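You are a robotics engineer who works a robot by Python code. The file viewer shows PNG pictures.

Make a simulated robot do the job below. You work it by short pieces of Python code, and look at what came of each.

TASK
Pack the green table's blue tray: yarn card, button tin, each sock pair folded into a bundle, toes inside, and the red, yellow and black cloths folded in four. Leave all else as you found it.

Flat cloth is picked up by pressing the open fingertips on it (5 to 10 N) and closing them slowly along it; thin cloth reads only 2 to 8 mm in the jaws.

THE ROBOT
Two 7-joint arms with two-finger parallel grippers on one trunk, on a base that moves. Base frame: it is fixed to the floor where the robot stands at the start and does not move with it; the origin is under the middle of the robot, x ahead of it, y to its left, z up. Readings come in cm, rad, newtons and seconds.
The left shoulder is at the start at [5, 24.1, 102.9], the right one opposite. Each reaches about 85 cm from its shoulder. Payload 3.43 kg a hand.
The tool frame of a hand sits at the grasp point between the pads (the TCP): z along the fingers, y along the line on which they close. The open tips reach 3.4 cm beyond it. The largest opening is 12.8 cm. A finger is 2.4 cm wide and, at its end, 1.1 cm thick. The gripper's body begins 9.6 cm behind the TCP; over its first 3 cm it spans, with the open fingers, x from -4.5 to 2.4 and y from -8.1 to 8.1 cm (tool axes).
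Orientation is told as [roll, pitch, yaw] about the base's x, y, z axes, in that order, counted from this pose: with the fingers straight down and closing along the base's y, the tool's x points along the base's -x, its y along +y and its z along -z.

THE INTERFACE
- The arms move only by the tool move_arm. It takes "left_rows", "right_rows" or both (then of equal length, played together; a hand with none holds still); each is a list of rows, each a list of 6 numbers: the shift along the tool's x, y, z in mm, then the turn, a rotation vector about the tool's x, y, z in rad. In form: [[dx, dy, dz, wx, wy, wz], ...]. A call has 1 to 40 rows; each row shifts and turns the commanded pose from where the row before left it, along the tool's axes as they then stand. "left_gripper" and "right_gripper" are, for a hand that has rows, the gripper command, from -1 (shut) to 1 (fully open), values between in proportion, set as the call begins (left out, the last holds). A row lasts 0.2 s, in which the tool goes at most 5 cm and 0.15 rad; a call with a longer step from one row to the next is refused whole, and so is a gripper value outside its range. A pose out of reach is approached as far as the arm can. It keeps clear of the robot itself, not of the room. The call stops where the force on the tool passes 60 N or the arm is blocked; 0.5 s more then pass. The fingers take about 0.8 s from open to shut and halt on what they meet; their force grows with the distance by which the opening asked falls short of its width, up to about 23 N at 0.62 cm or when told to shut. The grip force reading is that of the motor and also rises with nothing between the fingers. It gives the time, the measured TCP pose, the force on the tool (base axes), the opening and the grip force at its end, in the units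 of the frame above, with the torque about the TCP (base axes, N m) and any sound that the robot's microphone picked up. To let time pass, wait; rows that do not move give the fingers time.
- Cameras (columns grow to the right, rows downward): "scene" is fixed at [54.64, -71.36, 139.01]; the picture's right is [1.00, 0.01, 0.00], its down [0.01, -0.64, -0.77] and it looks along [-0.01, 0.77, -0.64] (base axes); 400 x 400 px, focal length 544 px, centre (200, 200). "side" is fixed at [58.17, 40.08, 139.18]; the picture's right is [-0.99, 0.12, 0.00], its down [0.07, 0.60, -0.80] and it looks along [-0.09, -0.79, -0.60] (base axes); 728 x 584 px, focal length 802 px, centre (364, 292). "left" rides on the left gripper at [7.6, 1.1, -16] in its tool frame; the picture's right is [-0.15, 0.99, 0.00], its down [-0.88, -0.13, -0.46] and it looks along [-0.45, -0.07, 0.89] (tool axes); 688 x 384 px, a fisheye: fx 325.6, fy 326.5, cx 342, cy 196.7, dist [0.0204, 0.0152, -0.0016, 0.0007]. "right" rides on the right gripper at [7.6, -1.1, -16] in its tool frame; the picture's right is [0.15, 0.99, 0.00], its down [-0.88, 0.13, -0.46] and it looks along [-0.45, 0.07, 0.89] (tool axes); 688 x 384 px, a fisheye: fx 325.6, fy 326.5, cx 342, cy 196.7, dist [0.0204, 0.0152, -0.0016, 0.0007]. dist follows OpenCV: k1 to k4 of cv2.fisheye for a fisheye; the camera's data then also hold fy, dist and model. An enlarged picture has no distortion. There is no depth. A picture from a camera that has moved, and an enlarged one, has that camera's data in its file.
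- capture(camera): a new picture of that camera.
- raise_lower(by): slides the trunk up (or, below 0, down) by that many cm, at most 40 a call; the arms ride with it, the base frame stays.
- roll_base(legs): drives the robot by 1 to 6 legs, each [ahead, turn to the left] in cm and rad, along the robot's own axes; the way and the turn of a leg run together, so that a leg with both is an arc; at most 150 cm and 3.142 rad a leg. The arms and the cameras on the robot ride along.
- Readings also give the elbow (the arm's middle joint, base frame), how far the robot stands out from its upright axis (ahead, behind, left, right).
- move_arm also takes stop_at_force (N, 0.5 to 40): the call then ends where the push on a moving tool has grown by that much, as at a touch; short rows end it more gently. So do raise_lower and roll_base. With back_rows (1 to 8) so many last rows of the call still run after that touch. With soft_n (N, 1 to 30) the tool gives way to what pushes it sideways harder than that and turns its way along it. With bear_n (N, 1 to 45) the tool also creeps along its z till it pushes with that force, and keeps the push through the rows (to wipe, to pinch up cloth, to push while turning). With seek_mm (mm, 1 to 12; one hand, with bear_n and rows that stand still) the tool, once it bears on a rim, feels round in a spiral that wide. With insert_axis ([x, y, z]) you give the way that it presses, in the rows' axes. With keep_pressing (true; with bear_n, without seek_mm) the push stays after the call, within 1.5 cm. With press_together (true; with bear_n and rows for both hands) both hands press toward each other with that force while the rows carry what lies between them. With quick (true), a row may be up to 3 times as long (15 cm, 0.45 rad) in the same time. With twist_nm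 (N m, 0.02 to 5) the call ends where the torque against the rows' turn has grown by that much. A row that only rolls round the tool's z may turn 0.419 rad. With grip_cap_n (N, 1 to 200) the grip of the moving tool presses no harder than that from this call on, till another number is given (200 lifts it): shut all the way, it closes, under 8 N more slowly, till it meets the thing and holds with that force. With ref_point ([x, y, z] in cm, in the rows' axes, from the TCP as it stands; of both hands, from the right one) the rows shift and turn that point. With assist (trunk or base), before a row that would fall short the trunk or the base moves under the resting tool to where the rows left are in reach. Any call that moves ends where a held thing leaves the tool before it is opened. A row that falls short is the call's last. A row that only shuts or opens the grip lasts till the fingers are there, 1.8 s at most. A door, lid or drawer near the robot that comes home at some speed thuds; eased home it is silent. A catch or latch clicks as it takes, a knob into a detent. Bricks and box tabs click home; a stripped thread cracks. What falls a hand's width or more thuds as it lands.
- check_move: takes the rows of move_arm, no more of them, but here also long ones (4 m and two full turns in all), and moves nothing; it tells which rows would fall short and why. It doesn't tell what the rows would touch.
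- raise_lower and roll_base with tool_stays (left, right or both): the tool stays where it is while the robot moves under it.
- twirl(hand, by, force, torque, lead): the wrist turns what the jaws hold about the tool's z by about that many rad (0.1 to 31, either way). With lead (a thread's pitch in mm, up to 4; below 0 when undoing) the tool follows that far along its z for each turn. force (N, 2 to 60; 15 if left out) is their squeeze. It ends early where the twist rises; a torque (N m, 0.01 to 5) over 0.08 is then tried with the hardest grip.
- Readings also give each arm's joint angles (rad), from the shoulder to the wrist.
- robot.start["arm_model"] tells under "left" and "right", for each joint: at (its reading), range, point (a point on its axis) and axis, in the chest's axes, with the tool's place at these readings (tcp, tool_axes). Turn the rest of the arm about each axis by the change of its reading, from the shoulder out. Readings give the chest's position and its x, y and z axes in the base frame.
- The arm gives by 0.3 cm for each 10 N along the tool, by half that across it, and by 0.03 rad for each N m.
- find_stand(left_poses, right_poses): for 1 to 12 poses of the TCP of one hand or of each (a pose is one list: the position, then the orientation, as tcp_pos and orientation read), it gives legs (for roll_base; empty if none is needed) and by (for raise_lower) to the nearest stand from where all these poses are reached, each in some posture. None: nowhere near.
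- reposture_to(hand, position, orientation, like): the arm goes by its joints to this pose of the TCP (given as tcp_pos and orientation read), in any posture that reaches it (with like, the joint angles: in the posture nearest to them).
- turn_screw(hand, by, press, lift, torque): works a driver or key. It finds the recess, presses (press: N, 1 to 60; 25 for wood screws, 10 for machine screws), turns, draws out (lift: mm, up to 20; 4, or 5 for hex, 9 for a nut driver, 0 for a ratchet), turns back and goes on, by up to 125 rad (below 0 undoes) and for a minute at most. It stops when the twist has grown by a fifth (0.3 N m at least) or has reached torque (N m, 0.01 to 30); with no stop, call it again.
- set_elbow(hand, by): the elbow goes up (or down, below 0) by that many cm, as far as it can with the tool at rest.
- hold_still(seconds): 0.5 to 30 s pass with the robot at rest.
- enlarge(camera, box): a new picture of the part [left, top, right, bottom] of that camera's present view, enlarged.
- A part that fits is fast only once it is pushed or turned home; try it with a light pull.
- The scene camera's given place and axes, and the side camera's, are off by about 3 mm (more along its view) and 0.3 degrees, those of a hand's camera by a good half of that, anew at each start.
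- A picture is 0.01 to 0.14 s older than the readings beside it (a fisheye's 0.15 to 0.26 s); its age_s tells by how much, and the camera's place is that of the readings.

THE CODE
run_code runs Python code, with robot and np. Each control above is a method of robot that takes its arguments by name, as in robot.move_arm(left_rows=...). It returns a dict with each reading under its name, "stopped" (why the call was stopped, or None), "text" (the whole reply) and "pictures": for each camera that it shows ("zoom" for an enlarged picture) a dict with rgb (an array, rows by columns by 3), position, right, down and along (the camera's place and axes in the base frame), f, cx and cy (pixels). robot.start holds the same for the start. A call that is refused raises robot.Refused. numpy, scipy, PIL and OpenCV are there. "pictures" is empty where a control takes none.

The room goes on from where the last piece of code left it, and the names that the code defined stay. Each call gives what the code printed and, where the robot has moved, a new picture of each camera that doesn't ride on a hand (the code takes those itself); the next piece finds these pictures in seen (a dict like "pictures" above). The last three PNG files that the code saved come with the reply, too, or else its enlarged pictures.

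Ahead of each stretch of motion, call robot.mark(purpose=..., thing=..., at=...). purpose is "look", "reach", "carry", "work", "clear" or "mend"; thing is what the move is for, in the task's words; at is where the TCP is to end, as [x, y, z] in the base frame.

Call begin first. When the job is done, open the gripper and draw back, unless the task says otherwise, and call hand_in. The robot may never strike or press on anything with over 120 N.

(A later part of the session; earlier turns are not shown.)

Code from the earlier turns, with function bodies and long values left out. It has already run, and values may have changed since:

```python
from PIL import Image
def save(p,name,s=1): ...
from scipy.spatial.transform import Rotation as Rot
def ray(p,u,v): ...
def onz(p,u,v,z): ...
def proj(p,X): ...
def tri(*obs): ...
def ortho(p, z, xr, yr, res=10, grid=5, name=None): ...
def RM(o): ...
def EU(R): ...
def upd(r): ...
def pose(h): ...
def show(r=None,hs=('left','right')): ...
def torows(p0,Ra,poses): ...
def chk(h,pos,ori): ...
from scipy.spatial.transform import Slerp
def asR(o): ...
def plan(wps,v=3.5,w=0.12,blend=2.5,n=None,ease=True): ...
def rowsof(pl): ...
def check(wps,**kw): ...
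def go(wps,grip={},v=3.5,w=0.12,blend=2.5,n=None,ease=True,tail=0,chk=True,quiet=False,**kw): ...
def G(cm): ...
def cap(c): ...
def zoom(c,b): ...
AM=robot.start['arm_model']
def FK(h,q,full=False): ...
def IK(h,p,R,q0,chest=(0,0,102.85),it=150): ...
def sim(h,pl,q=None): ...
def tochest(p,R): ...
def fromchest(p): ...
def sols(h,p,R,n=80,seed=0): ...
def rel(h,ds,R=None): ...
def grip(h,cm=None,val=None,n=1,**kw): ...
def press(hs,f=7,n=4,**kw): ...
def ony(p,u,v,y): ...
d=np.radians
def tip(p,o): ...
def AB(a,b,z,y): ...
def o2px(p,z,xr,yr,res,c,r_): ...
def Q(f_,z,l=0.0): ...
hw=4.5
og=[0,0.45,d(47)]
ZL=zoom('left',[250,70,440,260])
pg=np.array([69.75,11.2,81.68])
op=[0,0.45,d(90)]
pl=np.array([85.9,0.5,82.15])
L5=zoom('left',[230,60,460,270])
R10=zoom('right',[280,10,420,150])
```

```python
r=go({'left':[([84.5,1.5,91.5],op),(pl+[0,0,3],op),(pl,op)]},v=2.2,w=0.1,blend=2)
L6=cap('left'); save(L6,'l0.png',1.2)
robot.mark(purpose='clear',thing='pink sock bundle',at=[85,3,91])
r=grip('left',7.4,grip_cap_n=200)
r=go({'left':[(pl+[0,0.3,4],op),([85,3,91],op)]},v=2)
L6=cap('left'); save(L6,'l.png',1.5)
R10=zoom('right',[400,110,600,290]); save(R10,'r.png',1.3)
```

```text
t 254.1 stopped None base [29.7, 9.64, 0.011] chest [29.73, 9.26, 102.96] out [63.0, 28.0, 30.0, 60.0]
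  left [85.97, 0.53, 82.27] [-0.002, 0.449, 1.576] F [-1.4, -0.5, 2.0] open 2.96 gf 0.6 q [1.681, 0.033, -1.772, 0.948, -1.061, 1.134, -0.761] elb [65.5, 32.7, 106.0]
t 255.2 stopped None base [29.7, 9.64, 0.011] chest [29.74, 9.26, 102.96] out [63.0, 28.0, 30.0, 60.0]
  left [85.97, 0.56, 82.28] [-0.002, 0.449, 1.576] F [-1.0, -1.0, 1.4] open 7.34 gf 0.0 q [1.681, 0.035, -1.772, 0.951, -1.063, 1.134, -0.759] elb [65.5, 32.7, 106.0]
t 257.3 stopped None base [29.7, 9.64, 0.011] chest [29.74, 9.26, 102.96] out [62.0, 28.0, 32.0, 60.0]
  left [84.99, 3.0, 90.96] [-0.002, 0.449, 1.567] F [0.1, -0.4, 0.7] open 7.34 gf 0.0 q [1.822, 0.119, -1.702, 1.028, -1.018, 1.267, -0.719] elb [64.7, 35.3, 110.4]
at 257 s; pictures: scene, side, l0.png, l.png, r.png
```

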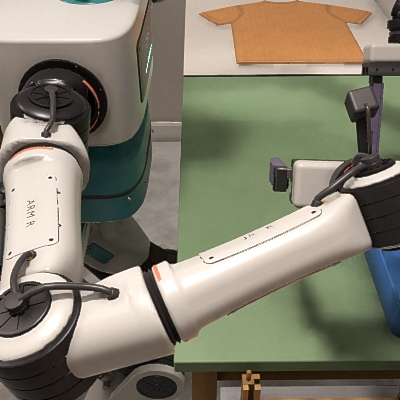

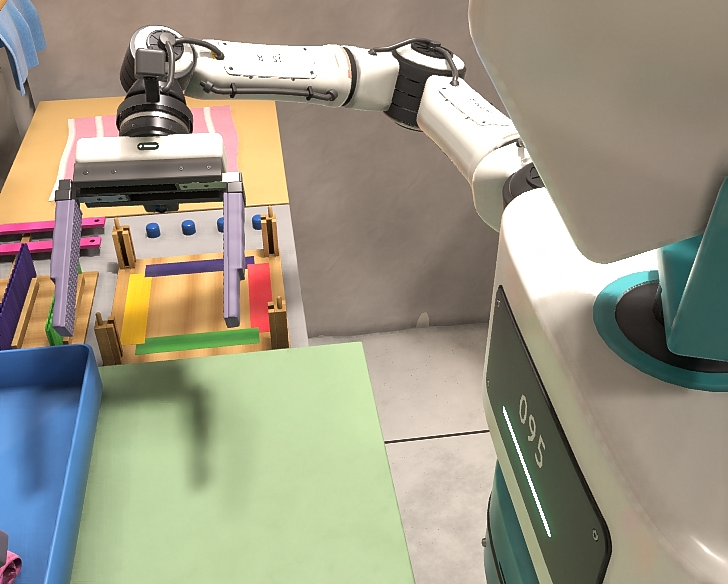

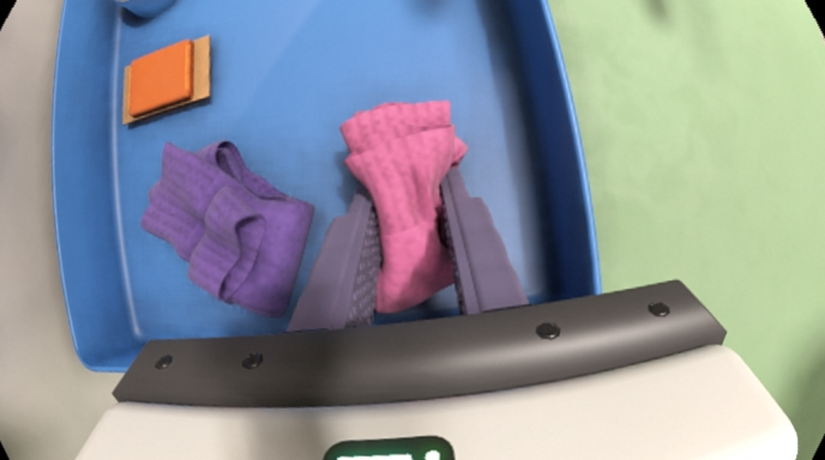

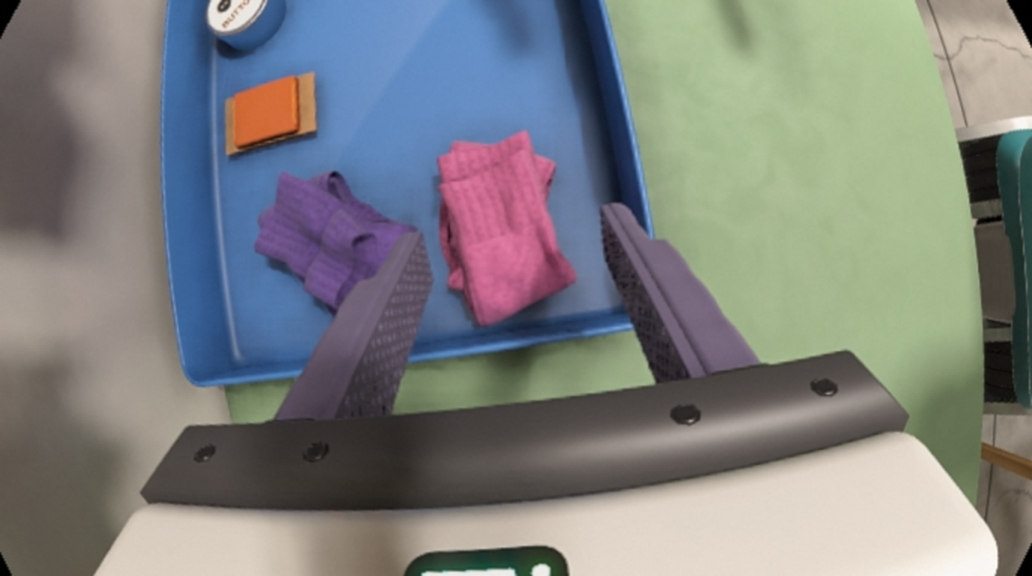

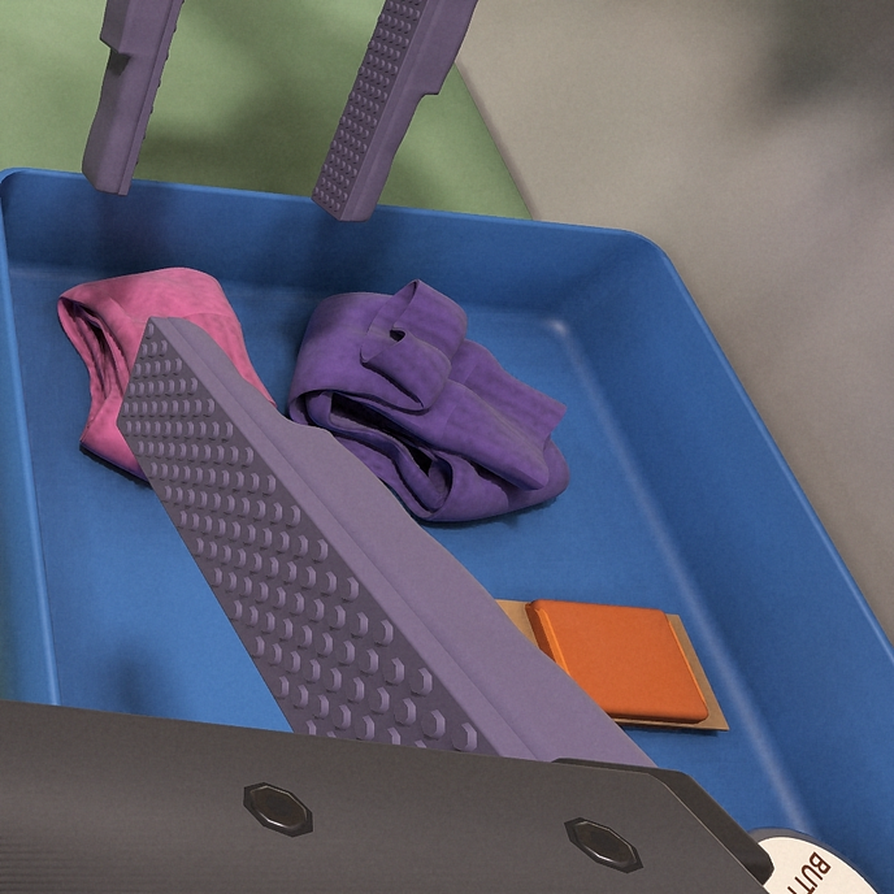

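```python
def HO(h,al,be,inner=True):
    al,be=np.radians(al),np.radians(be); u=np.array([np.cos(al),0,np.sin(al)]); i=np.array([0,-1. if h=='left' else 1.,0])
    z=np.cos(be)*u+np.sin(be)*i; x=(-np.sin(be)*u+np.cos(be)*i)*(1 if inner else -1)
    return np.stack([x,np.cross(z,x),z],1)
def TP(p,R): return (np.array(p,float)-3.4*R[:,2],R)
def chkl(W):
    rows={h+'_rows':torows(*pose(h),[(p,asR(o)) for p,o in W[h]]) for h in W}
    return robot.check_move(**rows)['text']
def seq(yl,yr,bl,br,inner,yl2=30,yr2=12,bl2=15,br2=20):
    S_={}
    for h,y,b,y2,b2 in (('left',yl,bl,yl2,bl2),('right',yr,br,yr2,br2)):
        S_[h]=[TP([85,y,100],HO(h,-15,b,inner)),TP([90,y,104],HO(h,40,b,inner)),TP([97,y,111.8],HO(h,40,b,inner)),TP([87,y,115],HO(h,10,b,inner)),TP([76,(y+y2)/2,117],HO(h,-25,(b+b2)/2,inner)),
               TP([70,y2,103],HO(h,-60,b2,inner)),TP([86,y2,88],HO(h,-60,b2,inner)),TP([72,y2,79.5],HO(h,-50,b2,inner))]
    return S_
for inner in (True,False):
  for bl,br in ((10,30),(5,35),(20,25)):
    W=seq(45,28.3,bl,br,inner); print(inner,bl,br,chkl(W)[:500])
W=seq(45,28.3,10,30,True); pl_=plan(W)
for h in W:
    for q,ok,e in sim(h,pl_[h])[::4]: print(h,q,ok,e)
```

```text
True 10 30 left hand would fall short: row 8 (row 8: joint 4 at its end (1 is at the shoulder); short by 1.5 cm and 0.017 rad; the last pose is in reach with the trunk moved by 5.0 cm; with assist the robot looks for a place from which the rows are in reach)
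right hand would fall short: row 2, 3, 4 (row 2: the arm would meet the robot's body; short by 4.4 cm and 0.716 rad; another posture of the arm reaches the last pose; with assist the robot looks for a place from which the rows are in reach)
True 5 35 left hand would fall short: row 8 (row 8: joint 4 at its end (1 is at the shoulder); short by 1.5 cm and 0.017 rad; the last pose is in reach with the trunk moved by 5.0 cm; with assist the robot looks for a place from which the rows are in reach)
right hand would fall short: row 2, 3, 4 (row 2: joint 5 at its end (1 is at the shoulder); short by 5.3 cm and 0.873 rad; another posture of the arm reaches the last pose; with assist the robot looks for a place from which the rows are in reach)
True 20 25 left hand would fall short: row 8 (row 8: joint 4 at its end (1 is at the shoulder); short by 1.4 cm and 0.017 rad; the last pose is in reach with the trunk moved by 5.0 cm; with assist the robot looks for a place from which the rows are in reach)
right hand would fall short: row 2, 3, 4, 5, 6 (row 2: the arm would meet the robot's body; short by 3.8 cm and 0.628 rad; another posture of the arm reaches the last pose; with assist the robot looks for a place from which the rows are in reach)
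False 10 30 left hand would fall short: row 8 (row 8: joint 4 at its end (1 is at the shoulder); short by 1.5 cm and 0.017 rad; the last pose is in reach with the trunk moved by 5.0 cm; with assist the robot looks for a place from which the rows are in reach)
False 5 35 left hand would fall short: row 8 (row 8: joint 4 at its end (1 is at the shoulder); short by 1.5 cm and 0.017 rad; the last pose is in reach with the trunk moved by 5.0 cm; with assist the robot looks for a place from which the rows are in reach)
False 20 25 left hand would fall short: row 8 (row 8: joint 4 at its end (1 is at the shoulder); short by 1.4 cm and 0.017 rad; the last pose is in reach with the trunk moved by 5.0 cm; with assist the robot looks for a place from which the rows are in reach)
right hand would fall short: row 6 (row 6: the arm would meet the robot's body; short by 15.3 cm and 0.593 rad; another posture of the arm reaches the last pose; with assist the robot looks for a place from which the rows are in reach)
left [ 1.84  0.17 -1.71  1.11 -1.04  1.24 -0.7 ] True [ 64.4   36.82 110.9 ]
left [ 2.05  0.61 -1.84  1.73 -1.37  1.   -0.51] True [ 58.23  49.84 114.59]
left [ 2.19  1.08 -1.96  2.13 -1.84  0.9  -0.45] True [ 48.02  59.98 111.82]
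left [ 2.21  1.59 -2.01  2.26 -2.21  0.68 -0.68] True [ 35.94  64.45 103.08]
left [ 2.64  1.85 -2.57  2.21 -2.86  0.29 -0.5 ] False [32.17 63.48 95.52]
left [ 2.7   2.14 -2.57  2.13 -2.86 -0.11 -0.82] False [29.17 60.11 88.03]
left [ 2.82  1.87 -2.57  2.02 -2.86 -0.05 -0.62] False [33.37 63.32 94.64]
left [ 2.85  1.62 -2.57  2.16 -2.86  0.38 -0.29] False [ 35.8   64.44 101.97]
left [ 2.97  1.47 -2.19  2.24 -1.76  0.99 -0.81] True [ 36.31  64.11 107.39]
left [ 2.93  1.24 -2.08  2.17 -1.29  1.28 -0.72] True [ 37.76  62.15 114.3 ]
left [ 2.74  1.09 -2.16  2.15 -1.17  1.2  -0.66] True [ 41.63  60.11 117.18]
left [ 2.41  0.93 -2.28  1.97 -1.36  0.88 -0.73] True [ 48.44  57.52 116.8 ]
left [ 2.4   1.09 -2.47  2.31 -1.93  0.74 -0.32] True [ 46.    60.35 113.38]
right [ 1.39  1.42 -1.14  1.83 -0.62  1.31 -1.14] True [ 41.62 -45.15 102.62]
right [ 1.51  1.21 -1.18  2.13 -1.17  0.89 -0.76] True [ 47.91 -43.03 102.94]
right [ 1.65  0.73 -1.37  2.2  -2.13  0.92 -0.1 ] True [ 59.25 -33.97 105.37]
right [ 1.68  0.19 -1.53  1.92 -2.72  1.19  0.07] True [ 65.59 -18.38 106.33]
right [ 2.47 -0.4  -2.5   1.77 -2.86  1.14  1.28] False [ 53.43  -1.47 124.03]
right [ 2.42 -0.4  -2.52  1.78 -2.86  1.34  1.04] False [ 54.58  -1.49 122.98]
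right [ 2.4  -0.4  -2.57  1.47 -2.86  1.14  0.96] False [ 54.98  -1.55 122.62]
right [ 2.66 -0.32 -2.41  1.72 -2.86  0.96  1.14] True [ 49.66  -3.58 127.89]
right [ 2.95  0.02 -2.16  1.92 -2.01  0.58  0.55] True [ 41.91 -13.69 133.21]
right [ 2.89  0.28 -2.02  1.96 -1.2   0.75 -0.09] True [ 43.4  -21.44 132.1 ]
right [ 2.68  0.36 -2.07  2.   -1.06  0.8  -0.22] True [ 48.92 -24.13 129.08]
right [ 2.41  0.25 -2.26  1.81 -1.26  0.59 -0.26] True [ 56.24 -20.79 124.74]
right [ 2.43  0.11 -2.39  2.13 -2.14  0.49  0.72] True [ 56.33 -16.85 125.37]
at 257 s; pictures: scene, side
```

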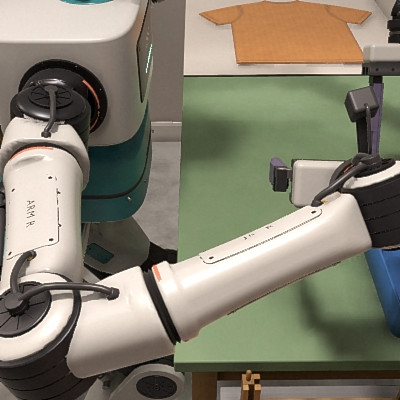

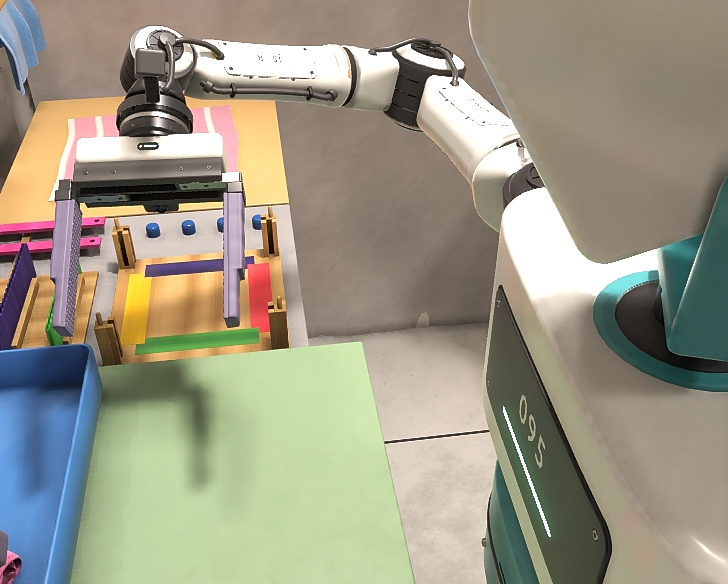

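```python
def seq2(yl,yr,bl,br,xl=97,xr=97,yl2=30.3,yr2=11.7,bl2=10,br2=15):
    S_={}
    for h,x,y,b,y2,b2 in (('left',xl,yl,bl,yl2,bl2),('right',xr,yr,br,yr2,br2)):
        O=lambda a,bb: HO(h,a,bb,False)
        S_[h]=[TP([x-4.5,y,107.5],O(40,b)),TP([x,y,111.8],O(40,b)),TP([88,y,114],O(10,b)),TP([78,(y+y2)/2,113],O(-30,(b+b2)/2)),
               TP([82,y2,102],O(-55,b2)),TP([64,y2,86],O(-85,b2)),TP([70,y2,86],O(-105,b2)),TP([77,y2,79.3],O(-125,b2))]
    return S_
def interp(P_,n=6):
    out=[P_[0]]
    for (p,R),(q,Q_) in zip(P_[:-1],P_[1:]):
        sl=Slerp([0,1],Rot.from_matrix([R,Q_]))
        for s in np.linspace(0,1,n+1)[1:]: out.append((p+(q-p)*s,sl(s).as_matrix()))
    return out
def trial(h,P_,n=40):
    lo,hi=np.array(AM[h]['range']).T; res=[]
    for q,e in sols(h,*P_[0],n=n):
        if q[5]>0 or q[1]>1.5 or e[2]<88: continue
        tr=sim(h,interp(P_),q)
        Qs=np.array([t[0] for t in tr]); res.append((e[2],q,all(t[1] for t in tr),np.minimum(Qs-lo,hi-Qs).min(0),min(t[2][2] for t in tr),Qs[-1]))
    for x in sorted(res,key=lambda x:x[0])[::2]: print(h,'elz %.0f'%x[0],x[1],x[2],'marg',x[3],'minel %.0f'%x[4],x[5])
W=seq2(45.2,28.3,10,28,xl=95)
for h in W: trial(h,W[h],n=60)
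```

```text
left elz 97 [ 0.93  1.27 -1.21  1.8  -1.53 -0.93  1.08] True marg [1.22 0.82 0.95 0.22 0.85 0.   1.91] minel 97 [ 1.56  0.41 -1.61  0.8   2.02 -2.01 -1.05]
left elz 101 [ 1.44  1.28 -1.82  1.8  -1.42 -1.08  1.09] True marg [0.73 0.81 0.75 0.22 0.73 0.05 1.88] minel 101 [ 1.61  0.41 -1.77  0.8   2.13 -1.96 -1.08]
left elz 103 [ 1.62  1.26 -2.04  1.8  -1.38 -1.14  1.1 ] True marg [0.52 0.79 0.53 0.22 0.59 0.1  1.86] minel 103 [ 1.68  0.39 -1.94  0.8   2.27 -1.91 -1.12]
left elz 104 [ 1.64 -0.38  2.06  1.8   0.66 -1.91  2.67] False marg [0.   0.   0.   0.   0.97 0.   0.  ] minel 102 [ 1.53 -0.4   1.52  1.63 -1.87 -2.01  3.  ]
left elz 106 [ 1.94  1.17 -2.45  1.8  -1.28 -1.28  1.14] True marg [0.   0.73 0.08 0.22 0.33 0.19 1.78] minel 103 [ 1.79  0.33 -2.28  0.8   2.53 -1.82 -1.22]
left elz 108 [ 1.78 -0.29  2.24  1.8   0.47 -2.    2.52] False marg [0.   0.   0.   0.   0.97 0.   0.  ] minel 102 [ 1.53 -0.4   1.52  1.63 -1.87 -2.01  3.  ]
right elz 88 [ 1.06 -0.03 -1.24  1.31 -1.35 -0.71  0.16] True marg [1.42 0.15 1.32 0.42 1.3  0.   2.19] minel 88 [ 1.41 -0.13 -1.01  0.45  1.56 -2.01 -0.81]
right elz 96 [ 1.34  0.01 -1.63  1.31 -1.07 -0.98  0.29] True marg [1.25 0.27 0.94 0.42 1.3  0.   2.19] minel 93 [ 1.41 -0.13 -1.01  0.45  1.56 -2.01 -0.81]
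right elz 103 [ 1.6  -0.05 -1.97  1.31 -0.8  -1.2   0.47] True marg [0.9  0.3  0.59 0.42 0.93 0.08 2.18] minel 100 [ 1.48 -0.1  -1.37  0.45  1.92 -1.92 -0.82]
at 257 s; pictures: none, as the robot has not moved
```

```python
import inspect
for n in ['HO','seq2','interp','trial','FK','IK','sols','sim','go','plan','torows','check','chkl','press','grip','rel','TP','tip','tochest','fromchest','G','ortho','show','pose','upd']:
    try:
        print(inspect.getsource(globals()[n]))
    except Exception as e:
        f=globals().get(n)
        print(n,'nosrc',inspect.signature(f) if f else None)
ps=cap('scene'); pd_=cap('side')
save(ps,'scene',2); save(pd_,'side',1.5)
```

```text
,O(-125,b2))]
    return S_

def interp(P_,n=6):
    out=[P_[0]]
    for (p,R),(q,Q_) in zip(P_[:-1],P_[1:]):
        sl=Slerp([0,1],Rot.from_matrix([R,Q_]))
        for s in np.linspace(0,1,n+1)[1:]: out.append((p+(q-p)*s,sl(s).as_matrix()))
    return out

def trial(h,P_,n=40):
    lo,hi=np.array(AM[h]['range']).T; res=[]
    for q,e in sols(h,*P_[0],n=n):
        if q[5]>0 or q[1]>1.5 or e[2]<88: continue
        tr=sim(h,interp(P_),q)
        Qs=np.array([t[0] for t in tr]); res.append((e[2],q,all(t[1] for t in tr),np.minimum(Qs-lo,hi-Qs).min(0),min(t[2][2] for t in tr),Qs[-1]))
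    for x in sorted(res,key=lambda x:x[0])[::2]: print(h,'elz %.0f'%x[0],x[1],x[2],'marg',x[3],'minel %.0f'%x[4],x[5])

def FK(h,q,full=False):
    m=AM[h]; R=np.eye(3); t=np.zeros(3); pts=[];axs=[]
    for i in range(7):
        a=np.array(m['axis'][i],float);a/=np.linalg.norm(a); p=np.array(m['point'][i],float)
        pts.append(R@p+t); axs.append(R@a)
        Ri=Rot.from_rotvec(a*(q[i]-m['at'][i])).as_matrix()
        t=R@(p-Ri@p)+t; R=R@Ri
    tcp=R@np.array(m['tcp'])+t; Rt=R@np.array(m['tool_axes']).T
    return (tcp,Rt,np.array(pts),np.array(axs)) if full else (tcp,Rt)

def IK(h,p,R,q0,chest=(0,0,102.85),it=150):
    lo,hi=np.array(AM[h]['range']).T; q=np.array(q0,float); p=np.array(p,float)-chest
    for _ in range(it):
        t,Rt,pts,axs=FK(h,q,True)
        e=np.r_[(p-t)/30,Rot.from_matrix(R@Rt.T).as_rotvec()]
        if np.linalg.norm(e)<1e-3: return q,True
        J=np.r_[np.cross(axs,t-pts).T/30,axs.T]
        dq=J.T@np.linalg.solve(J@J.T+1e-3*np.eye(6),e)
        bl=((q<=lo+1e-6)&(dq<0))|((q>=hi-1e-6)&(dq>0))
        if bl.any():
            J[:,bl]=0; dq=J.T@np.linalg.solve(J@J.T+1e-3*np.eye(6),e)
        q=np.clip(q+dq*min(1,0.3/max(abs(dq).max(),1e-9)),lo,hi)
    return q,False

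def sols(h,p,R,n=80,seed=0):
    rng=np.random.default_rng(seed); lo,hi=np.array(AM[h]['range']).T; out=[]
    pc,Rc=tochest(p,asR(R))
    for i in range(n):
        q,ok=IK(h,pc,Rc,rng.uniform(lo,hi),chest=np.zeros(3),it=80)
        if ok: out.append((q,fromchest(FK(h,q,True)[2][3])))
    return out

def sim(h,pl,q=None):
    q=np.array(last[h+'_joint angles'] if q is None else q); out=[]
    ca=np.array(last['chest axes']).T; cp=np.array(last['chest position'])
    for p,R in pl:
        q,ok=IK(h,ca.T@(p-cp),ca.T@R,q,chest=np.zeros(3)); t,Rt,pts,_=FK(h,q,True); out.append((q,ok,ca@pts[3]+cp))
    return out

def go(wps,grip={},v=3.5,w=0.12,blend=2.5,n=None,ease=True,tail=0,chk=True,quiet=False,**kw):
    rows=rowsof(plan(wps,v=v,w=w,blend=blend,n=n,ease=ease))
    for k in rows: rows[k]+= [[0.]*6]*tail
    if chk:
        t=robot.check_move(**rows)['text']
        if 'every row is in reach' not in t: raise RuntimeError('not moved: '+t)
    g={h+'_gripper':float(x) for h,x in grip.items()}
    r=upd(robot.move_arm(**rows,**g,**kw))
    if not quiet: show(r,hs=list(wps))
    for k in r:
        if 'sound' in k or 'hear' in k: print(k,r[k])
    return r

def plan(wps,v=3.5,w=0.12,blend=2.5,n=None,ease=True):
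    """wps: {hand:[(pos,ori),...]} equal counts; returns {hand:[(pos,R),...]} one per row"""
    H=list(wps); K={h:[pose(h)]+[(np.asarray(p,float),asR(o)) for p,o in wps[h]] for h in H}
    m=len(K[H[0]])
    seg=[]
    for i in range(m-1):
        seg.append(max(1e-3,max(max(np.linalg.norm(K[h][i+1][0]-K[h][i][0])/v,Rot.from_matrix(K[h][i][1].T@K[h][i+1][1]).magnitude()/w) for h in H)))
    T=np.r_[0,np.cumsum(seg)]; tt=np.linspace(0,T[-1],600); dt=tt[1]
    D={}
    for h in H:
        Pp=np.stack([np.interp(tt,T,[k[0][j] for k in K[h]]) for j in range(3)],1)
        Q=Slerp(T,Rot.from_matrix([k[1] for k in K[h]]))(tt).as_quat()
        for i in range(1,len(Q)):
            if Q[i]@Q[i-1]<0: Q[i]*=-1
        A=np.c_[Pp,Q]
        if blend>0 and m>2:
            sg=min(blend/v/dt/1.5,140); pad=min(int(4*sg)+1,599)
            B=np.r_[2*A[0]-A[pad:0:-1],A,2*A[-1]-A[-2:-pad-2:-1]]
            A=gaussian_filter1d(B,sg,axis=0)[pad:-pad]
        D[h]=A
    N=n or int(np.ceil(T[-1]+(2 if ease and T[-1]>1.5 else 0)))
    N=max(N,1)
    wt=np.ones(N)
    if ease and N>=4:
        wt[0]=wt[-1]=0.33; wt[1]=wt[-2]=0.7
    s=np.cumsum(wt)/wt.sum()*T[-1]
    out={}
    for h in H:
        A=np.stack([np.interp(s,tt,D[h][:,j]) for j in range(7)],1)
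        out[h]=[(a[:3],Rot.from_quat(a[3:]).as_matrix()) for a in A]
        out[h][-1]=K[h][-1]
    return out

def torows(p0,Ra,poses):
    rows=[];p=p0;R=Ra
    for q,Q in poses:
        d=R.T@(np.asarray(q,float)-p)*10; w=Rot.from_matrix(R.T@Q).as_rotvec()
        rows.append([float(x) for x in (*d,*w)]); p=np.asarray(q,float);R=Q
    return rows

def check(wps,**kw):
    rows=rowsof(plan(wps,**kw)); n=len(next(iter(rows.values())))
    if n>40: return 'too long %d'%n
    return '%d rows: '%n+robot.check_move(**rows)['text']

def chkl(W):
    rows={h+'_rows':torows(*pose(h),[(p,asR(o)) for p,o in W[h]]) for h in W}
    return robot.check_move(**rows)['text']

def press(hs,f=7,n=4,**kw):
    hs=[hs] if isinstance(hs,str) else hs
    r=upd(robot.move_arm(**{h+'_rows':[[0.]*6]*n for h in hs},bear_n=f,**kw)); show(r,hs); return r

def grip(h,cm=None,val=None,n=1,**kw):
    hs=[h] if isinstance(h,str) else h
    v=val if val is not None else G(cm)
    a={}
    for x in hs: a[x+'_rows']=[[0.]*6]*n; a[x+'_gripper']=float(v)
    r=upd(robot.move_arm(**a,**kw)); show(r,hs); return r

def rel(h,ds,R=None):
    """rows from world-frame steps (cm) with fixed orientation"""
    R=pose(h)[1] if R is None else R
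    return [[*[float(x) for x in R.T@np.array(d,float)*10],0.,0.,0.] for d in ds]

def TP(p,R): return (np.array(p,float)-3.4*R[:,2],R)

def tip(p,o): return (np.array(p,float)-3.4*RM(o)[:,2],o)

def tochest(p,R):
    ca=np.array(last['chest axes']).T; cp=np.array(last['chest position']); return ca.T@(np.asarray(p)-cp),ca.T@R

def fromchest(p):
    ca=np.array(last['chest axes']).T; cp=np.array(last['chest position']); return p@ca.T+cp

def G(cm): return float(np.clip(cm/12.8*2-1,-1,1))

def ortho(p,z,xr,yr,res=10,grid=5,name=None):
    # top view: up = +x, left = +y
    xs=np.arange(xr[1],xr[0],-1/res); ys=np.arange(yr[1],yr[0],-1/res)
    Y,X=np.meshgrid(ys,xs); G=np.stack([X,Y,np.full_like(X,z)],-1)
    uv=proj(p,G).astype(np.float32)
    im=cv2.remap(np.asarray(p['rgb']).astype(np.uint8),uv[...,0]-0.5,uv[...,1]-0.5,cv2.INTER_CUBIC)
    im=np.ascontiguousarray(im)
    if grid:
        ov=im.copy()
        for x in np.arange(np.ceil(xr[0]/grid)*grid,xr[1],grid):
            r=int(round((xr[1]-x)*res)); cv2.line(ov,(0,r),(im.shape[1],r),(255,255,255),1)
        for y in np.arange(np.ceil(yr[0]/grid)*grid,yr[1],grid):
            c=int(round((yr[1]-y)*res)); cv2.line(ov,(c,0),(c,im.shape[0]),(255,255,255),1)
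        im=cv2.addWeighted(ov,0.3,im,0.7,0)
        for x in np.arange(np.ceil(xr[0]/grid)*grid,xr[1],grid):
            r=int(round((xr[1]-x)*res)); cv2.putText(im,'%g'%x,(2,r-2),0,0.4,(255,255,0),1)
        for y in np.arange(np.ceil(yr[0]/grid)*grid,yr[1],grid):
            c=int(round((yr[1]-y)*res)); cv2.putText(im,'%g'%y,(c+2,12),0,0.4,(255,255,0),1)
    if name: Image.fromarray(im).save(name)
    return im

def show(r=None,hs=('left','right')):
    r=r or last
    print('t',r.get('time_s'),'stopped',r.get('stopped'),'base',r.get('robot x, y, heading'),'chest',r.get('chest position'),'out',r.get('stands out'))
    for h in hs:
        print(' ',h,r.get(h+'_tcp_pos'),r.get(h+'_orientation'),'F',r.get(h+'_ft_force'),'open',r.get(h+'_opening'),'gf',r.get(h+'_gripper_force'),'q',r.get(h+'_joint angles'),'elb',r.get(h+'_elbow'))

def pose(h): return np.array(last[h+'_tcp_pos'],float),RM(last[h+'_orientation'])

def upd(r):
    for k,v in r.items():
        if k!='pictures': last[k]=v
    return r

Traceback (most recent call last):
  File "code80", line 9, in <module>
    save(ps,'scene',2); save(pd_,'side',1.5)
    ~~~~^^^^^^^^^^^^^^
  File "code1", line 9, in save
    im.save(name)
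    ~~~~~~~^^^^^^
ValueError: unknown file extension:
at 257 s; pictures: none, as the robot has not moved
```

```python
print(np.array(AM['left']['range']))
save(ps,'scene.png',2); save(pd_,'side.png',1.5)
```

```text
[[-1.15  2.97]
 [-0.4   2.57]
 [-2.57  2.57]
 [ 0.03  2.51]
 [-2.86  2.86]
 [-2.01  2.01]
 [-3.    3.  ]]
at 257 s; pictures: scene.png, side.png
```

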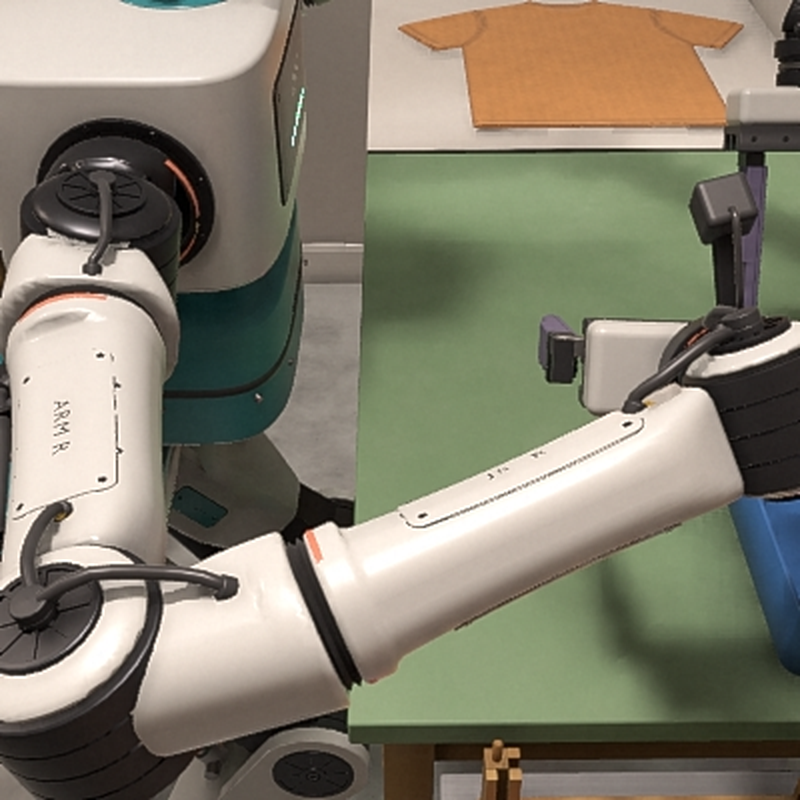

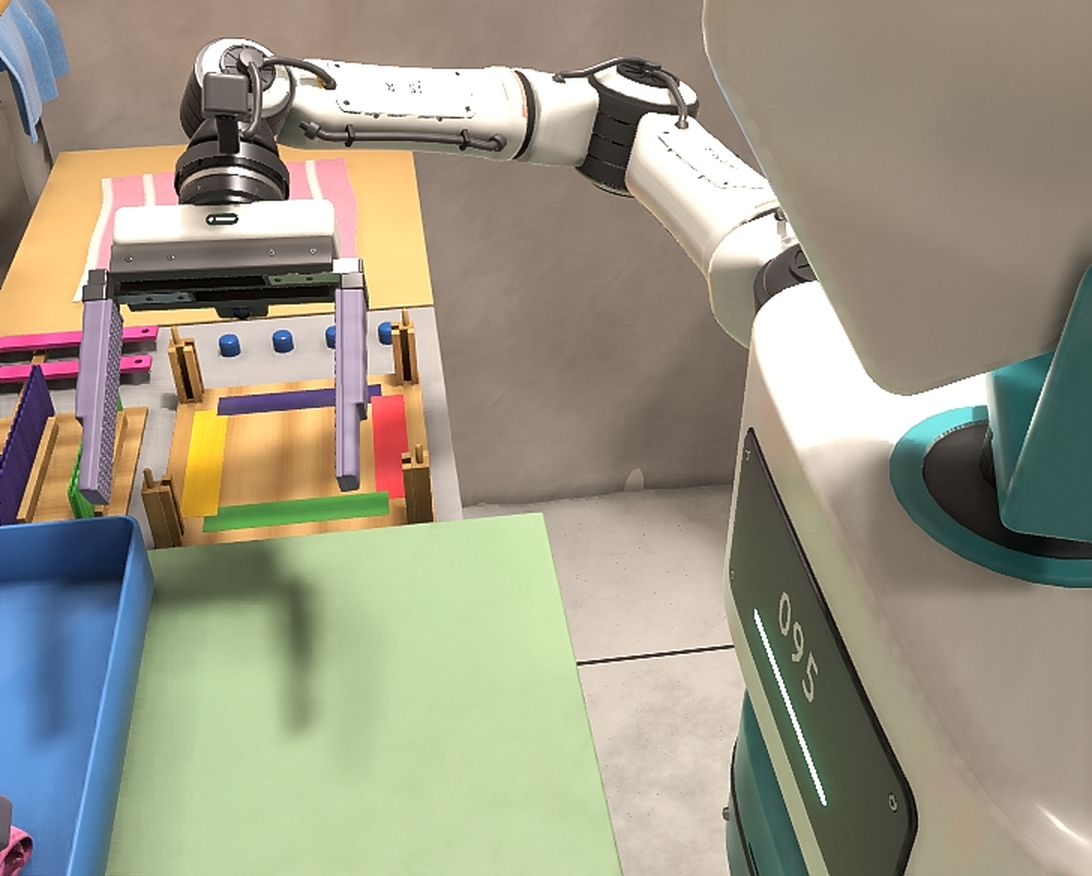

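```python
pl_=cap('left'); pr_=cap('right')
save(pl_,'l.png',1.6); save(pr_,'r.png',1.6)
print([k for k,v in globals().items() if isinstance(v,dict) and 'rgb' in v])
import os; print(sorted(os.listdir('.'))[:200])
show()
```

```text
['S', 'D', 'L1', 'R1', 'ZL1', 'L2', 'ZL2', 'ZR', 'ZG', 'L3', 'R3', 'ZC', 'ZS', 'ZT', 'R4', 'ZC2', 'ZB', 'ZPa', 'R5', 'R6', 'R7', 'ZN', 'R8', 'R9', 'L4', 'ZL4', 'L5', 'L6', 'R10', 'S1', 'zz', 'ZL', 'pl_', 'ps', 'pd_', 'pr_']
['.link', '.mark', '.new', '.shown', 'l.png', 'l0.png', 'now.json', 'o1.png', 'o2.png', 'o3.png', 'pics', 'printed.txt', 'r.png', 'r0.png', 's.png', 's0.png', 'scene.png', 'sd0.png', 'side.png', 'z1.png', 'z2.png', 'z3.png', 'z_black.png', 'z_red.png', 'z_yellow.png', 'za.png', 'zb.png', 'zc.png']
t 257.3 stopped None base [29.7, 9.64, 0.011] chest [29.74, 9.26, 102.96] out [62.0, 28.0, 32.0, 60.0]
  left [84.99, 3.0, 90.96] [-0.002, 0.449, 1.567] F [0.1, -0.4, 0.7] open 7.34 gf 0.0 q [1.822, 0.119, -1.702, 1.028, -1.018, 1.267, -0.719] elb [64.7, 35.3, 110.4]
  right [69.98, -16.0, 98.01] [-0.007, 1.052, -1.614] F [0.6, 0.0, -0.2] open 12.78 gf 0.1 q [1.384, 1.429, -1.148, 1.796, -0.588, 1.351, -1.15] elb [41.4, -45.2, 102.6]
at 257 s; pictures: l.png, r.png
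```

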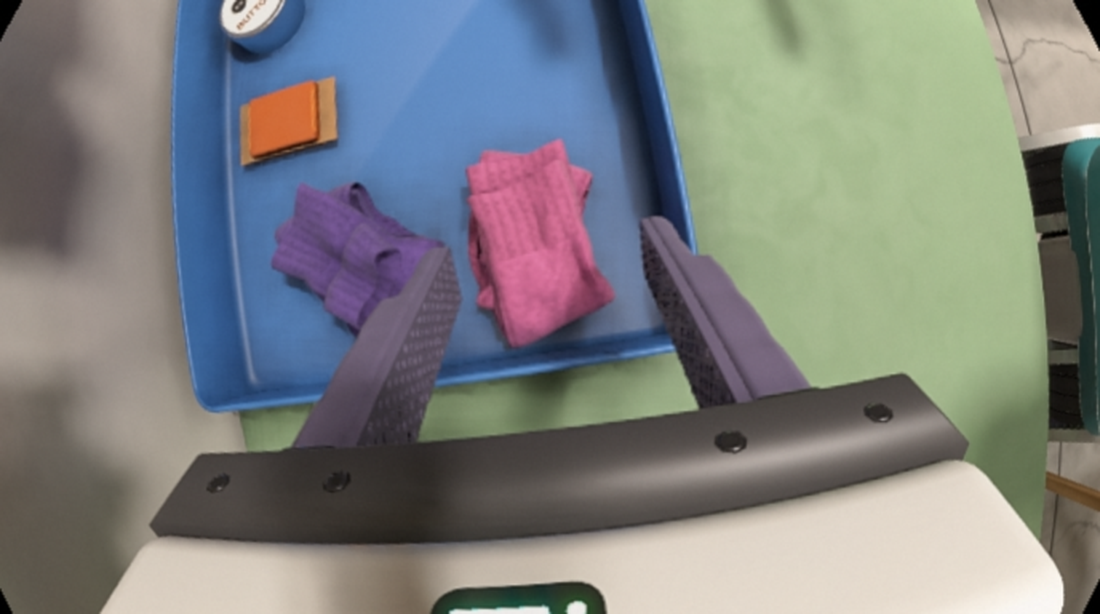

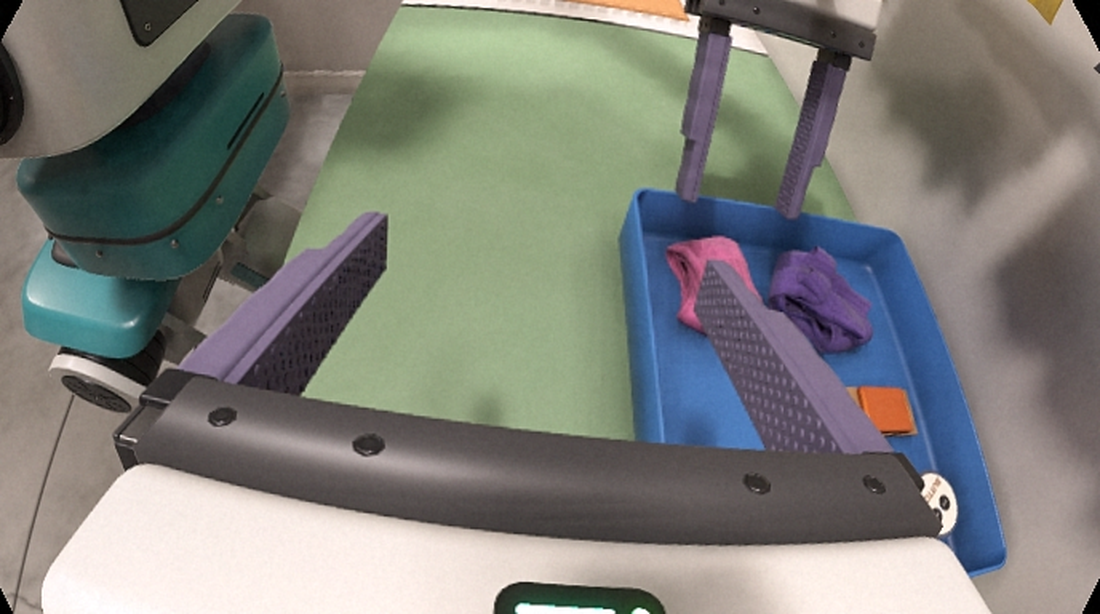

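View /tmp/nonexistent

```text
The path /tmp/nonexistent does not exist. Please provide a valid path.
```

```python
print(os.getcwd())
for n in ['z_red.png','z_yellow.png','z_black.png']:
    Image.open(n).save('v_'+n)
```

```text
/workdir/runs/start0
at 257 s; pictures: v_z_red.png, v_z_yellow.png, v_z_black.png
```

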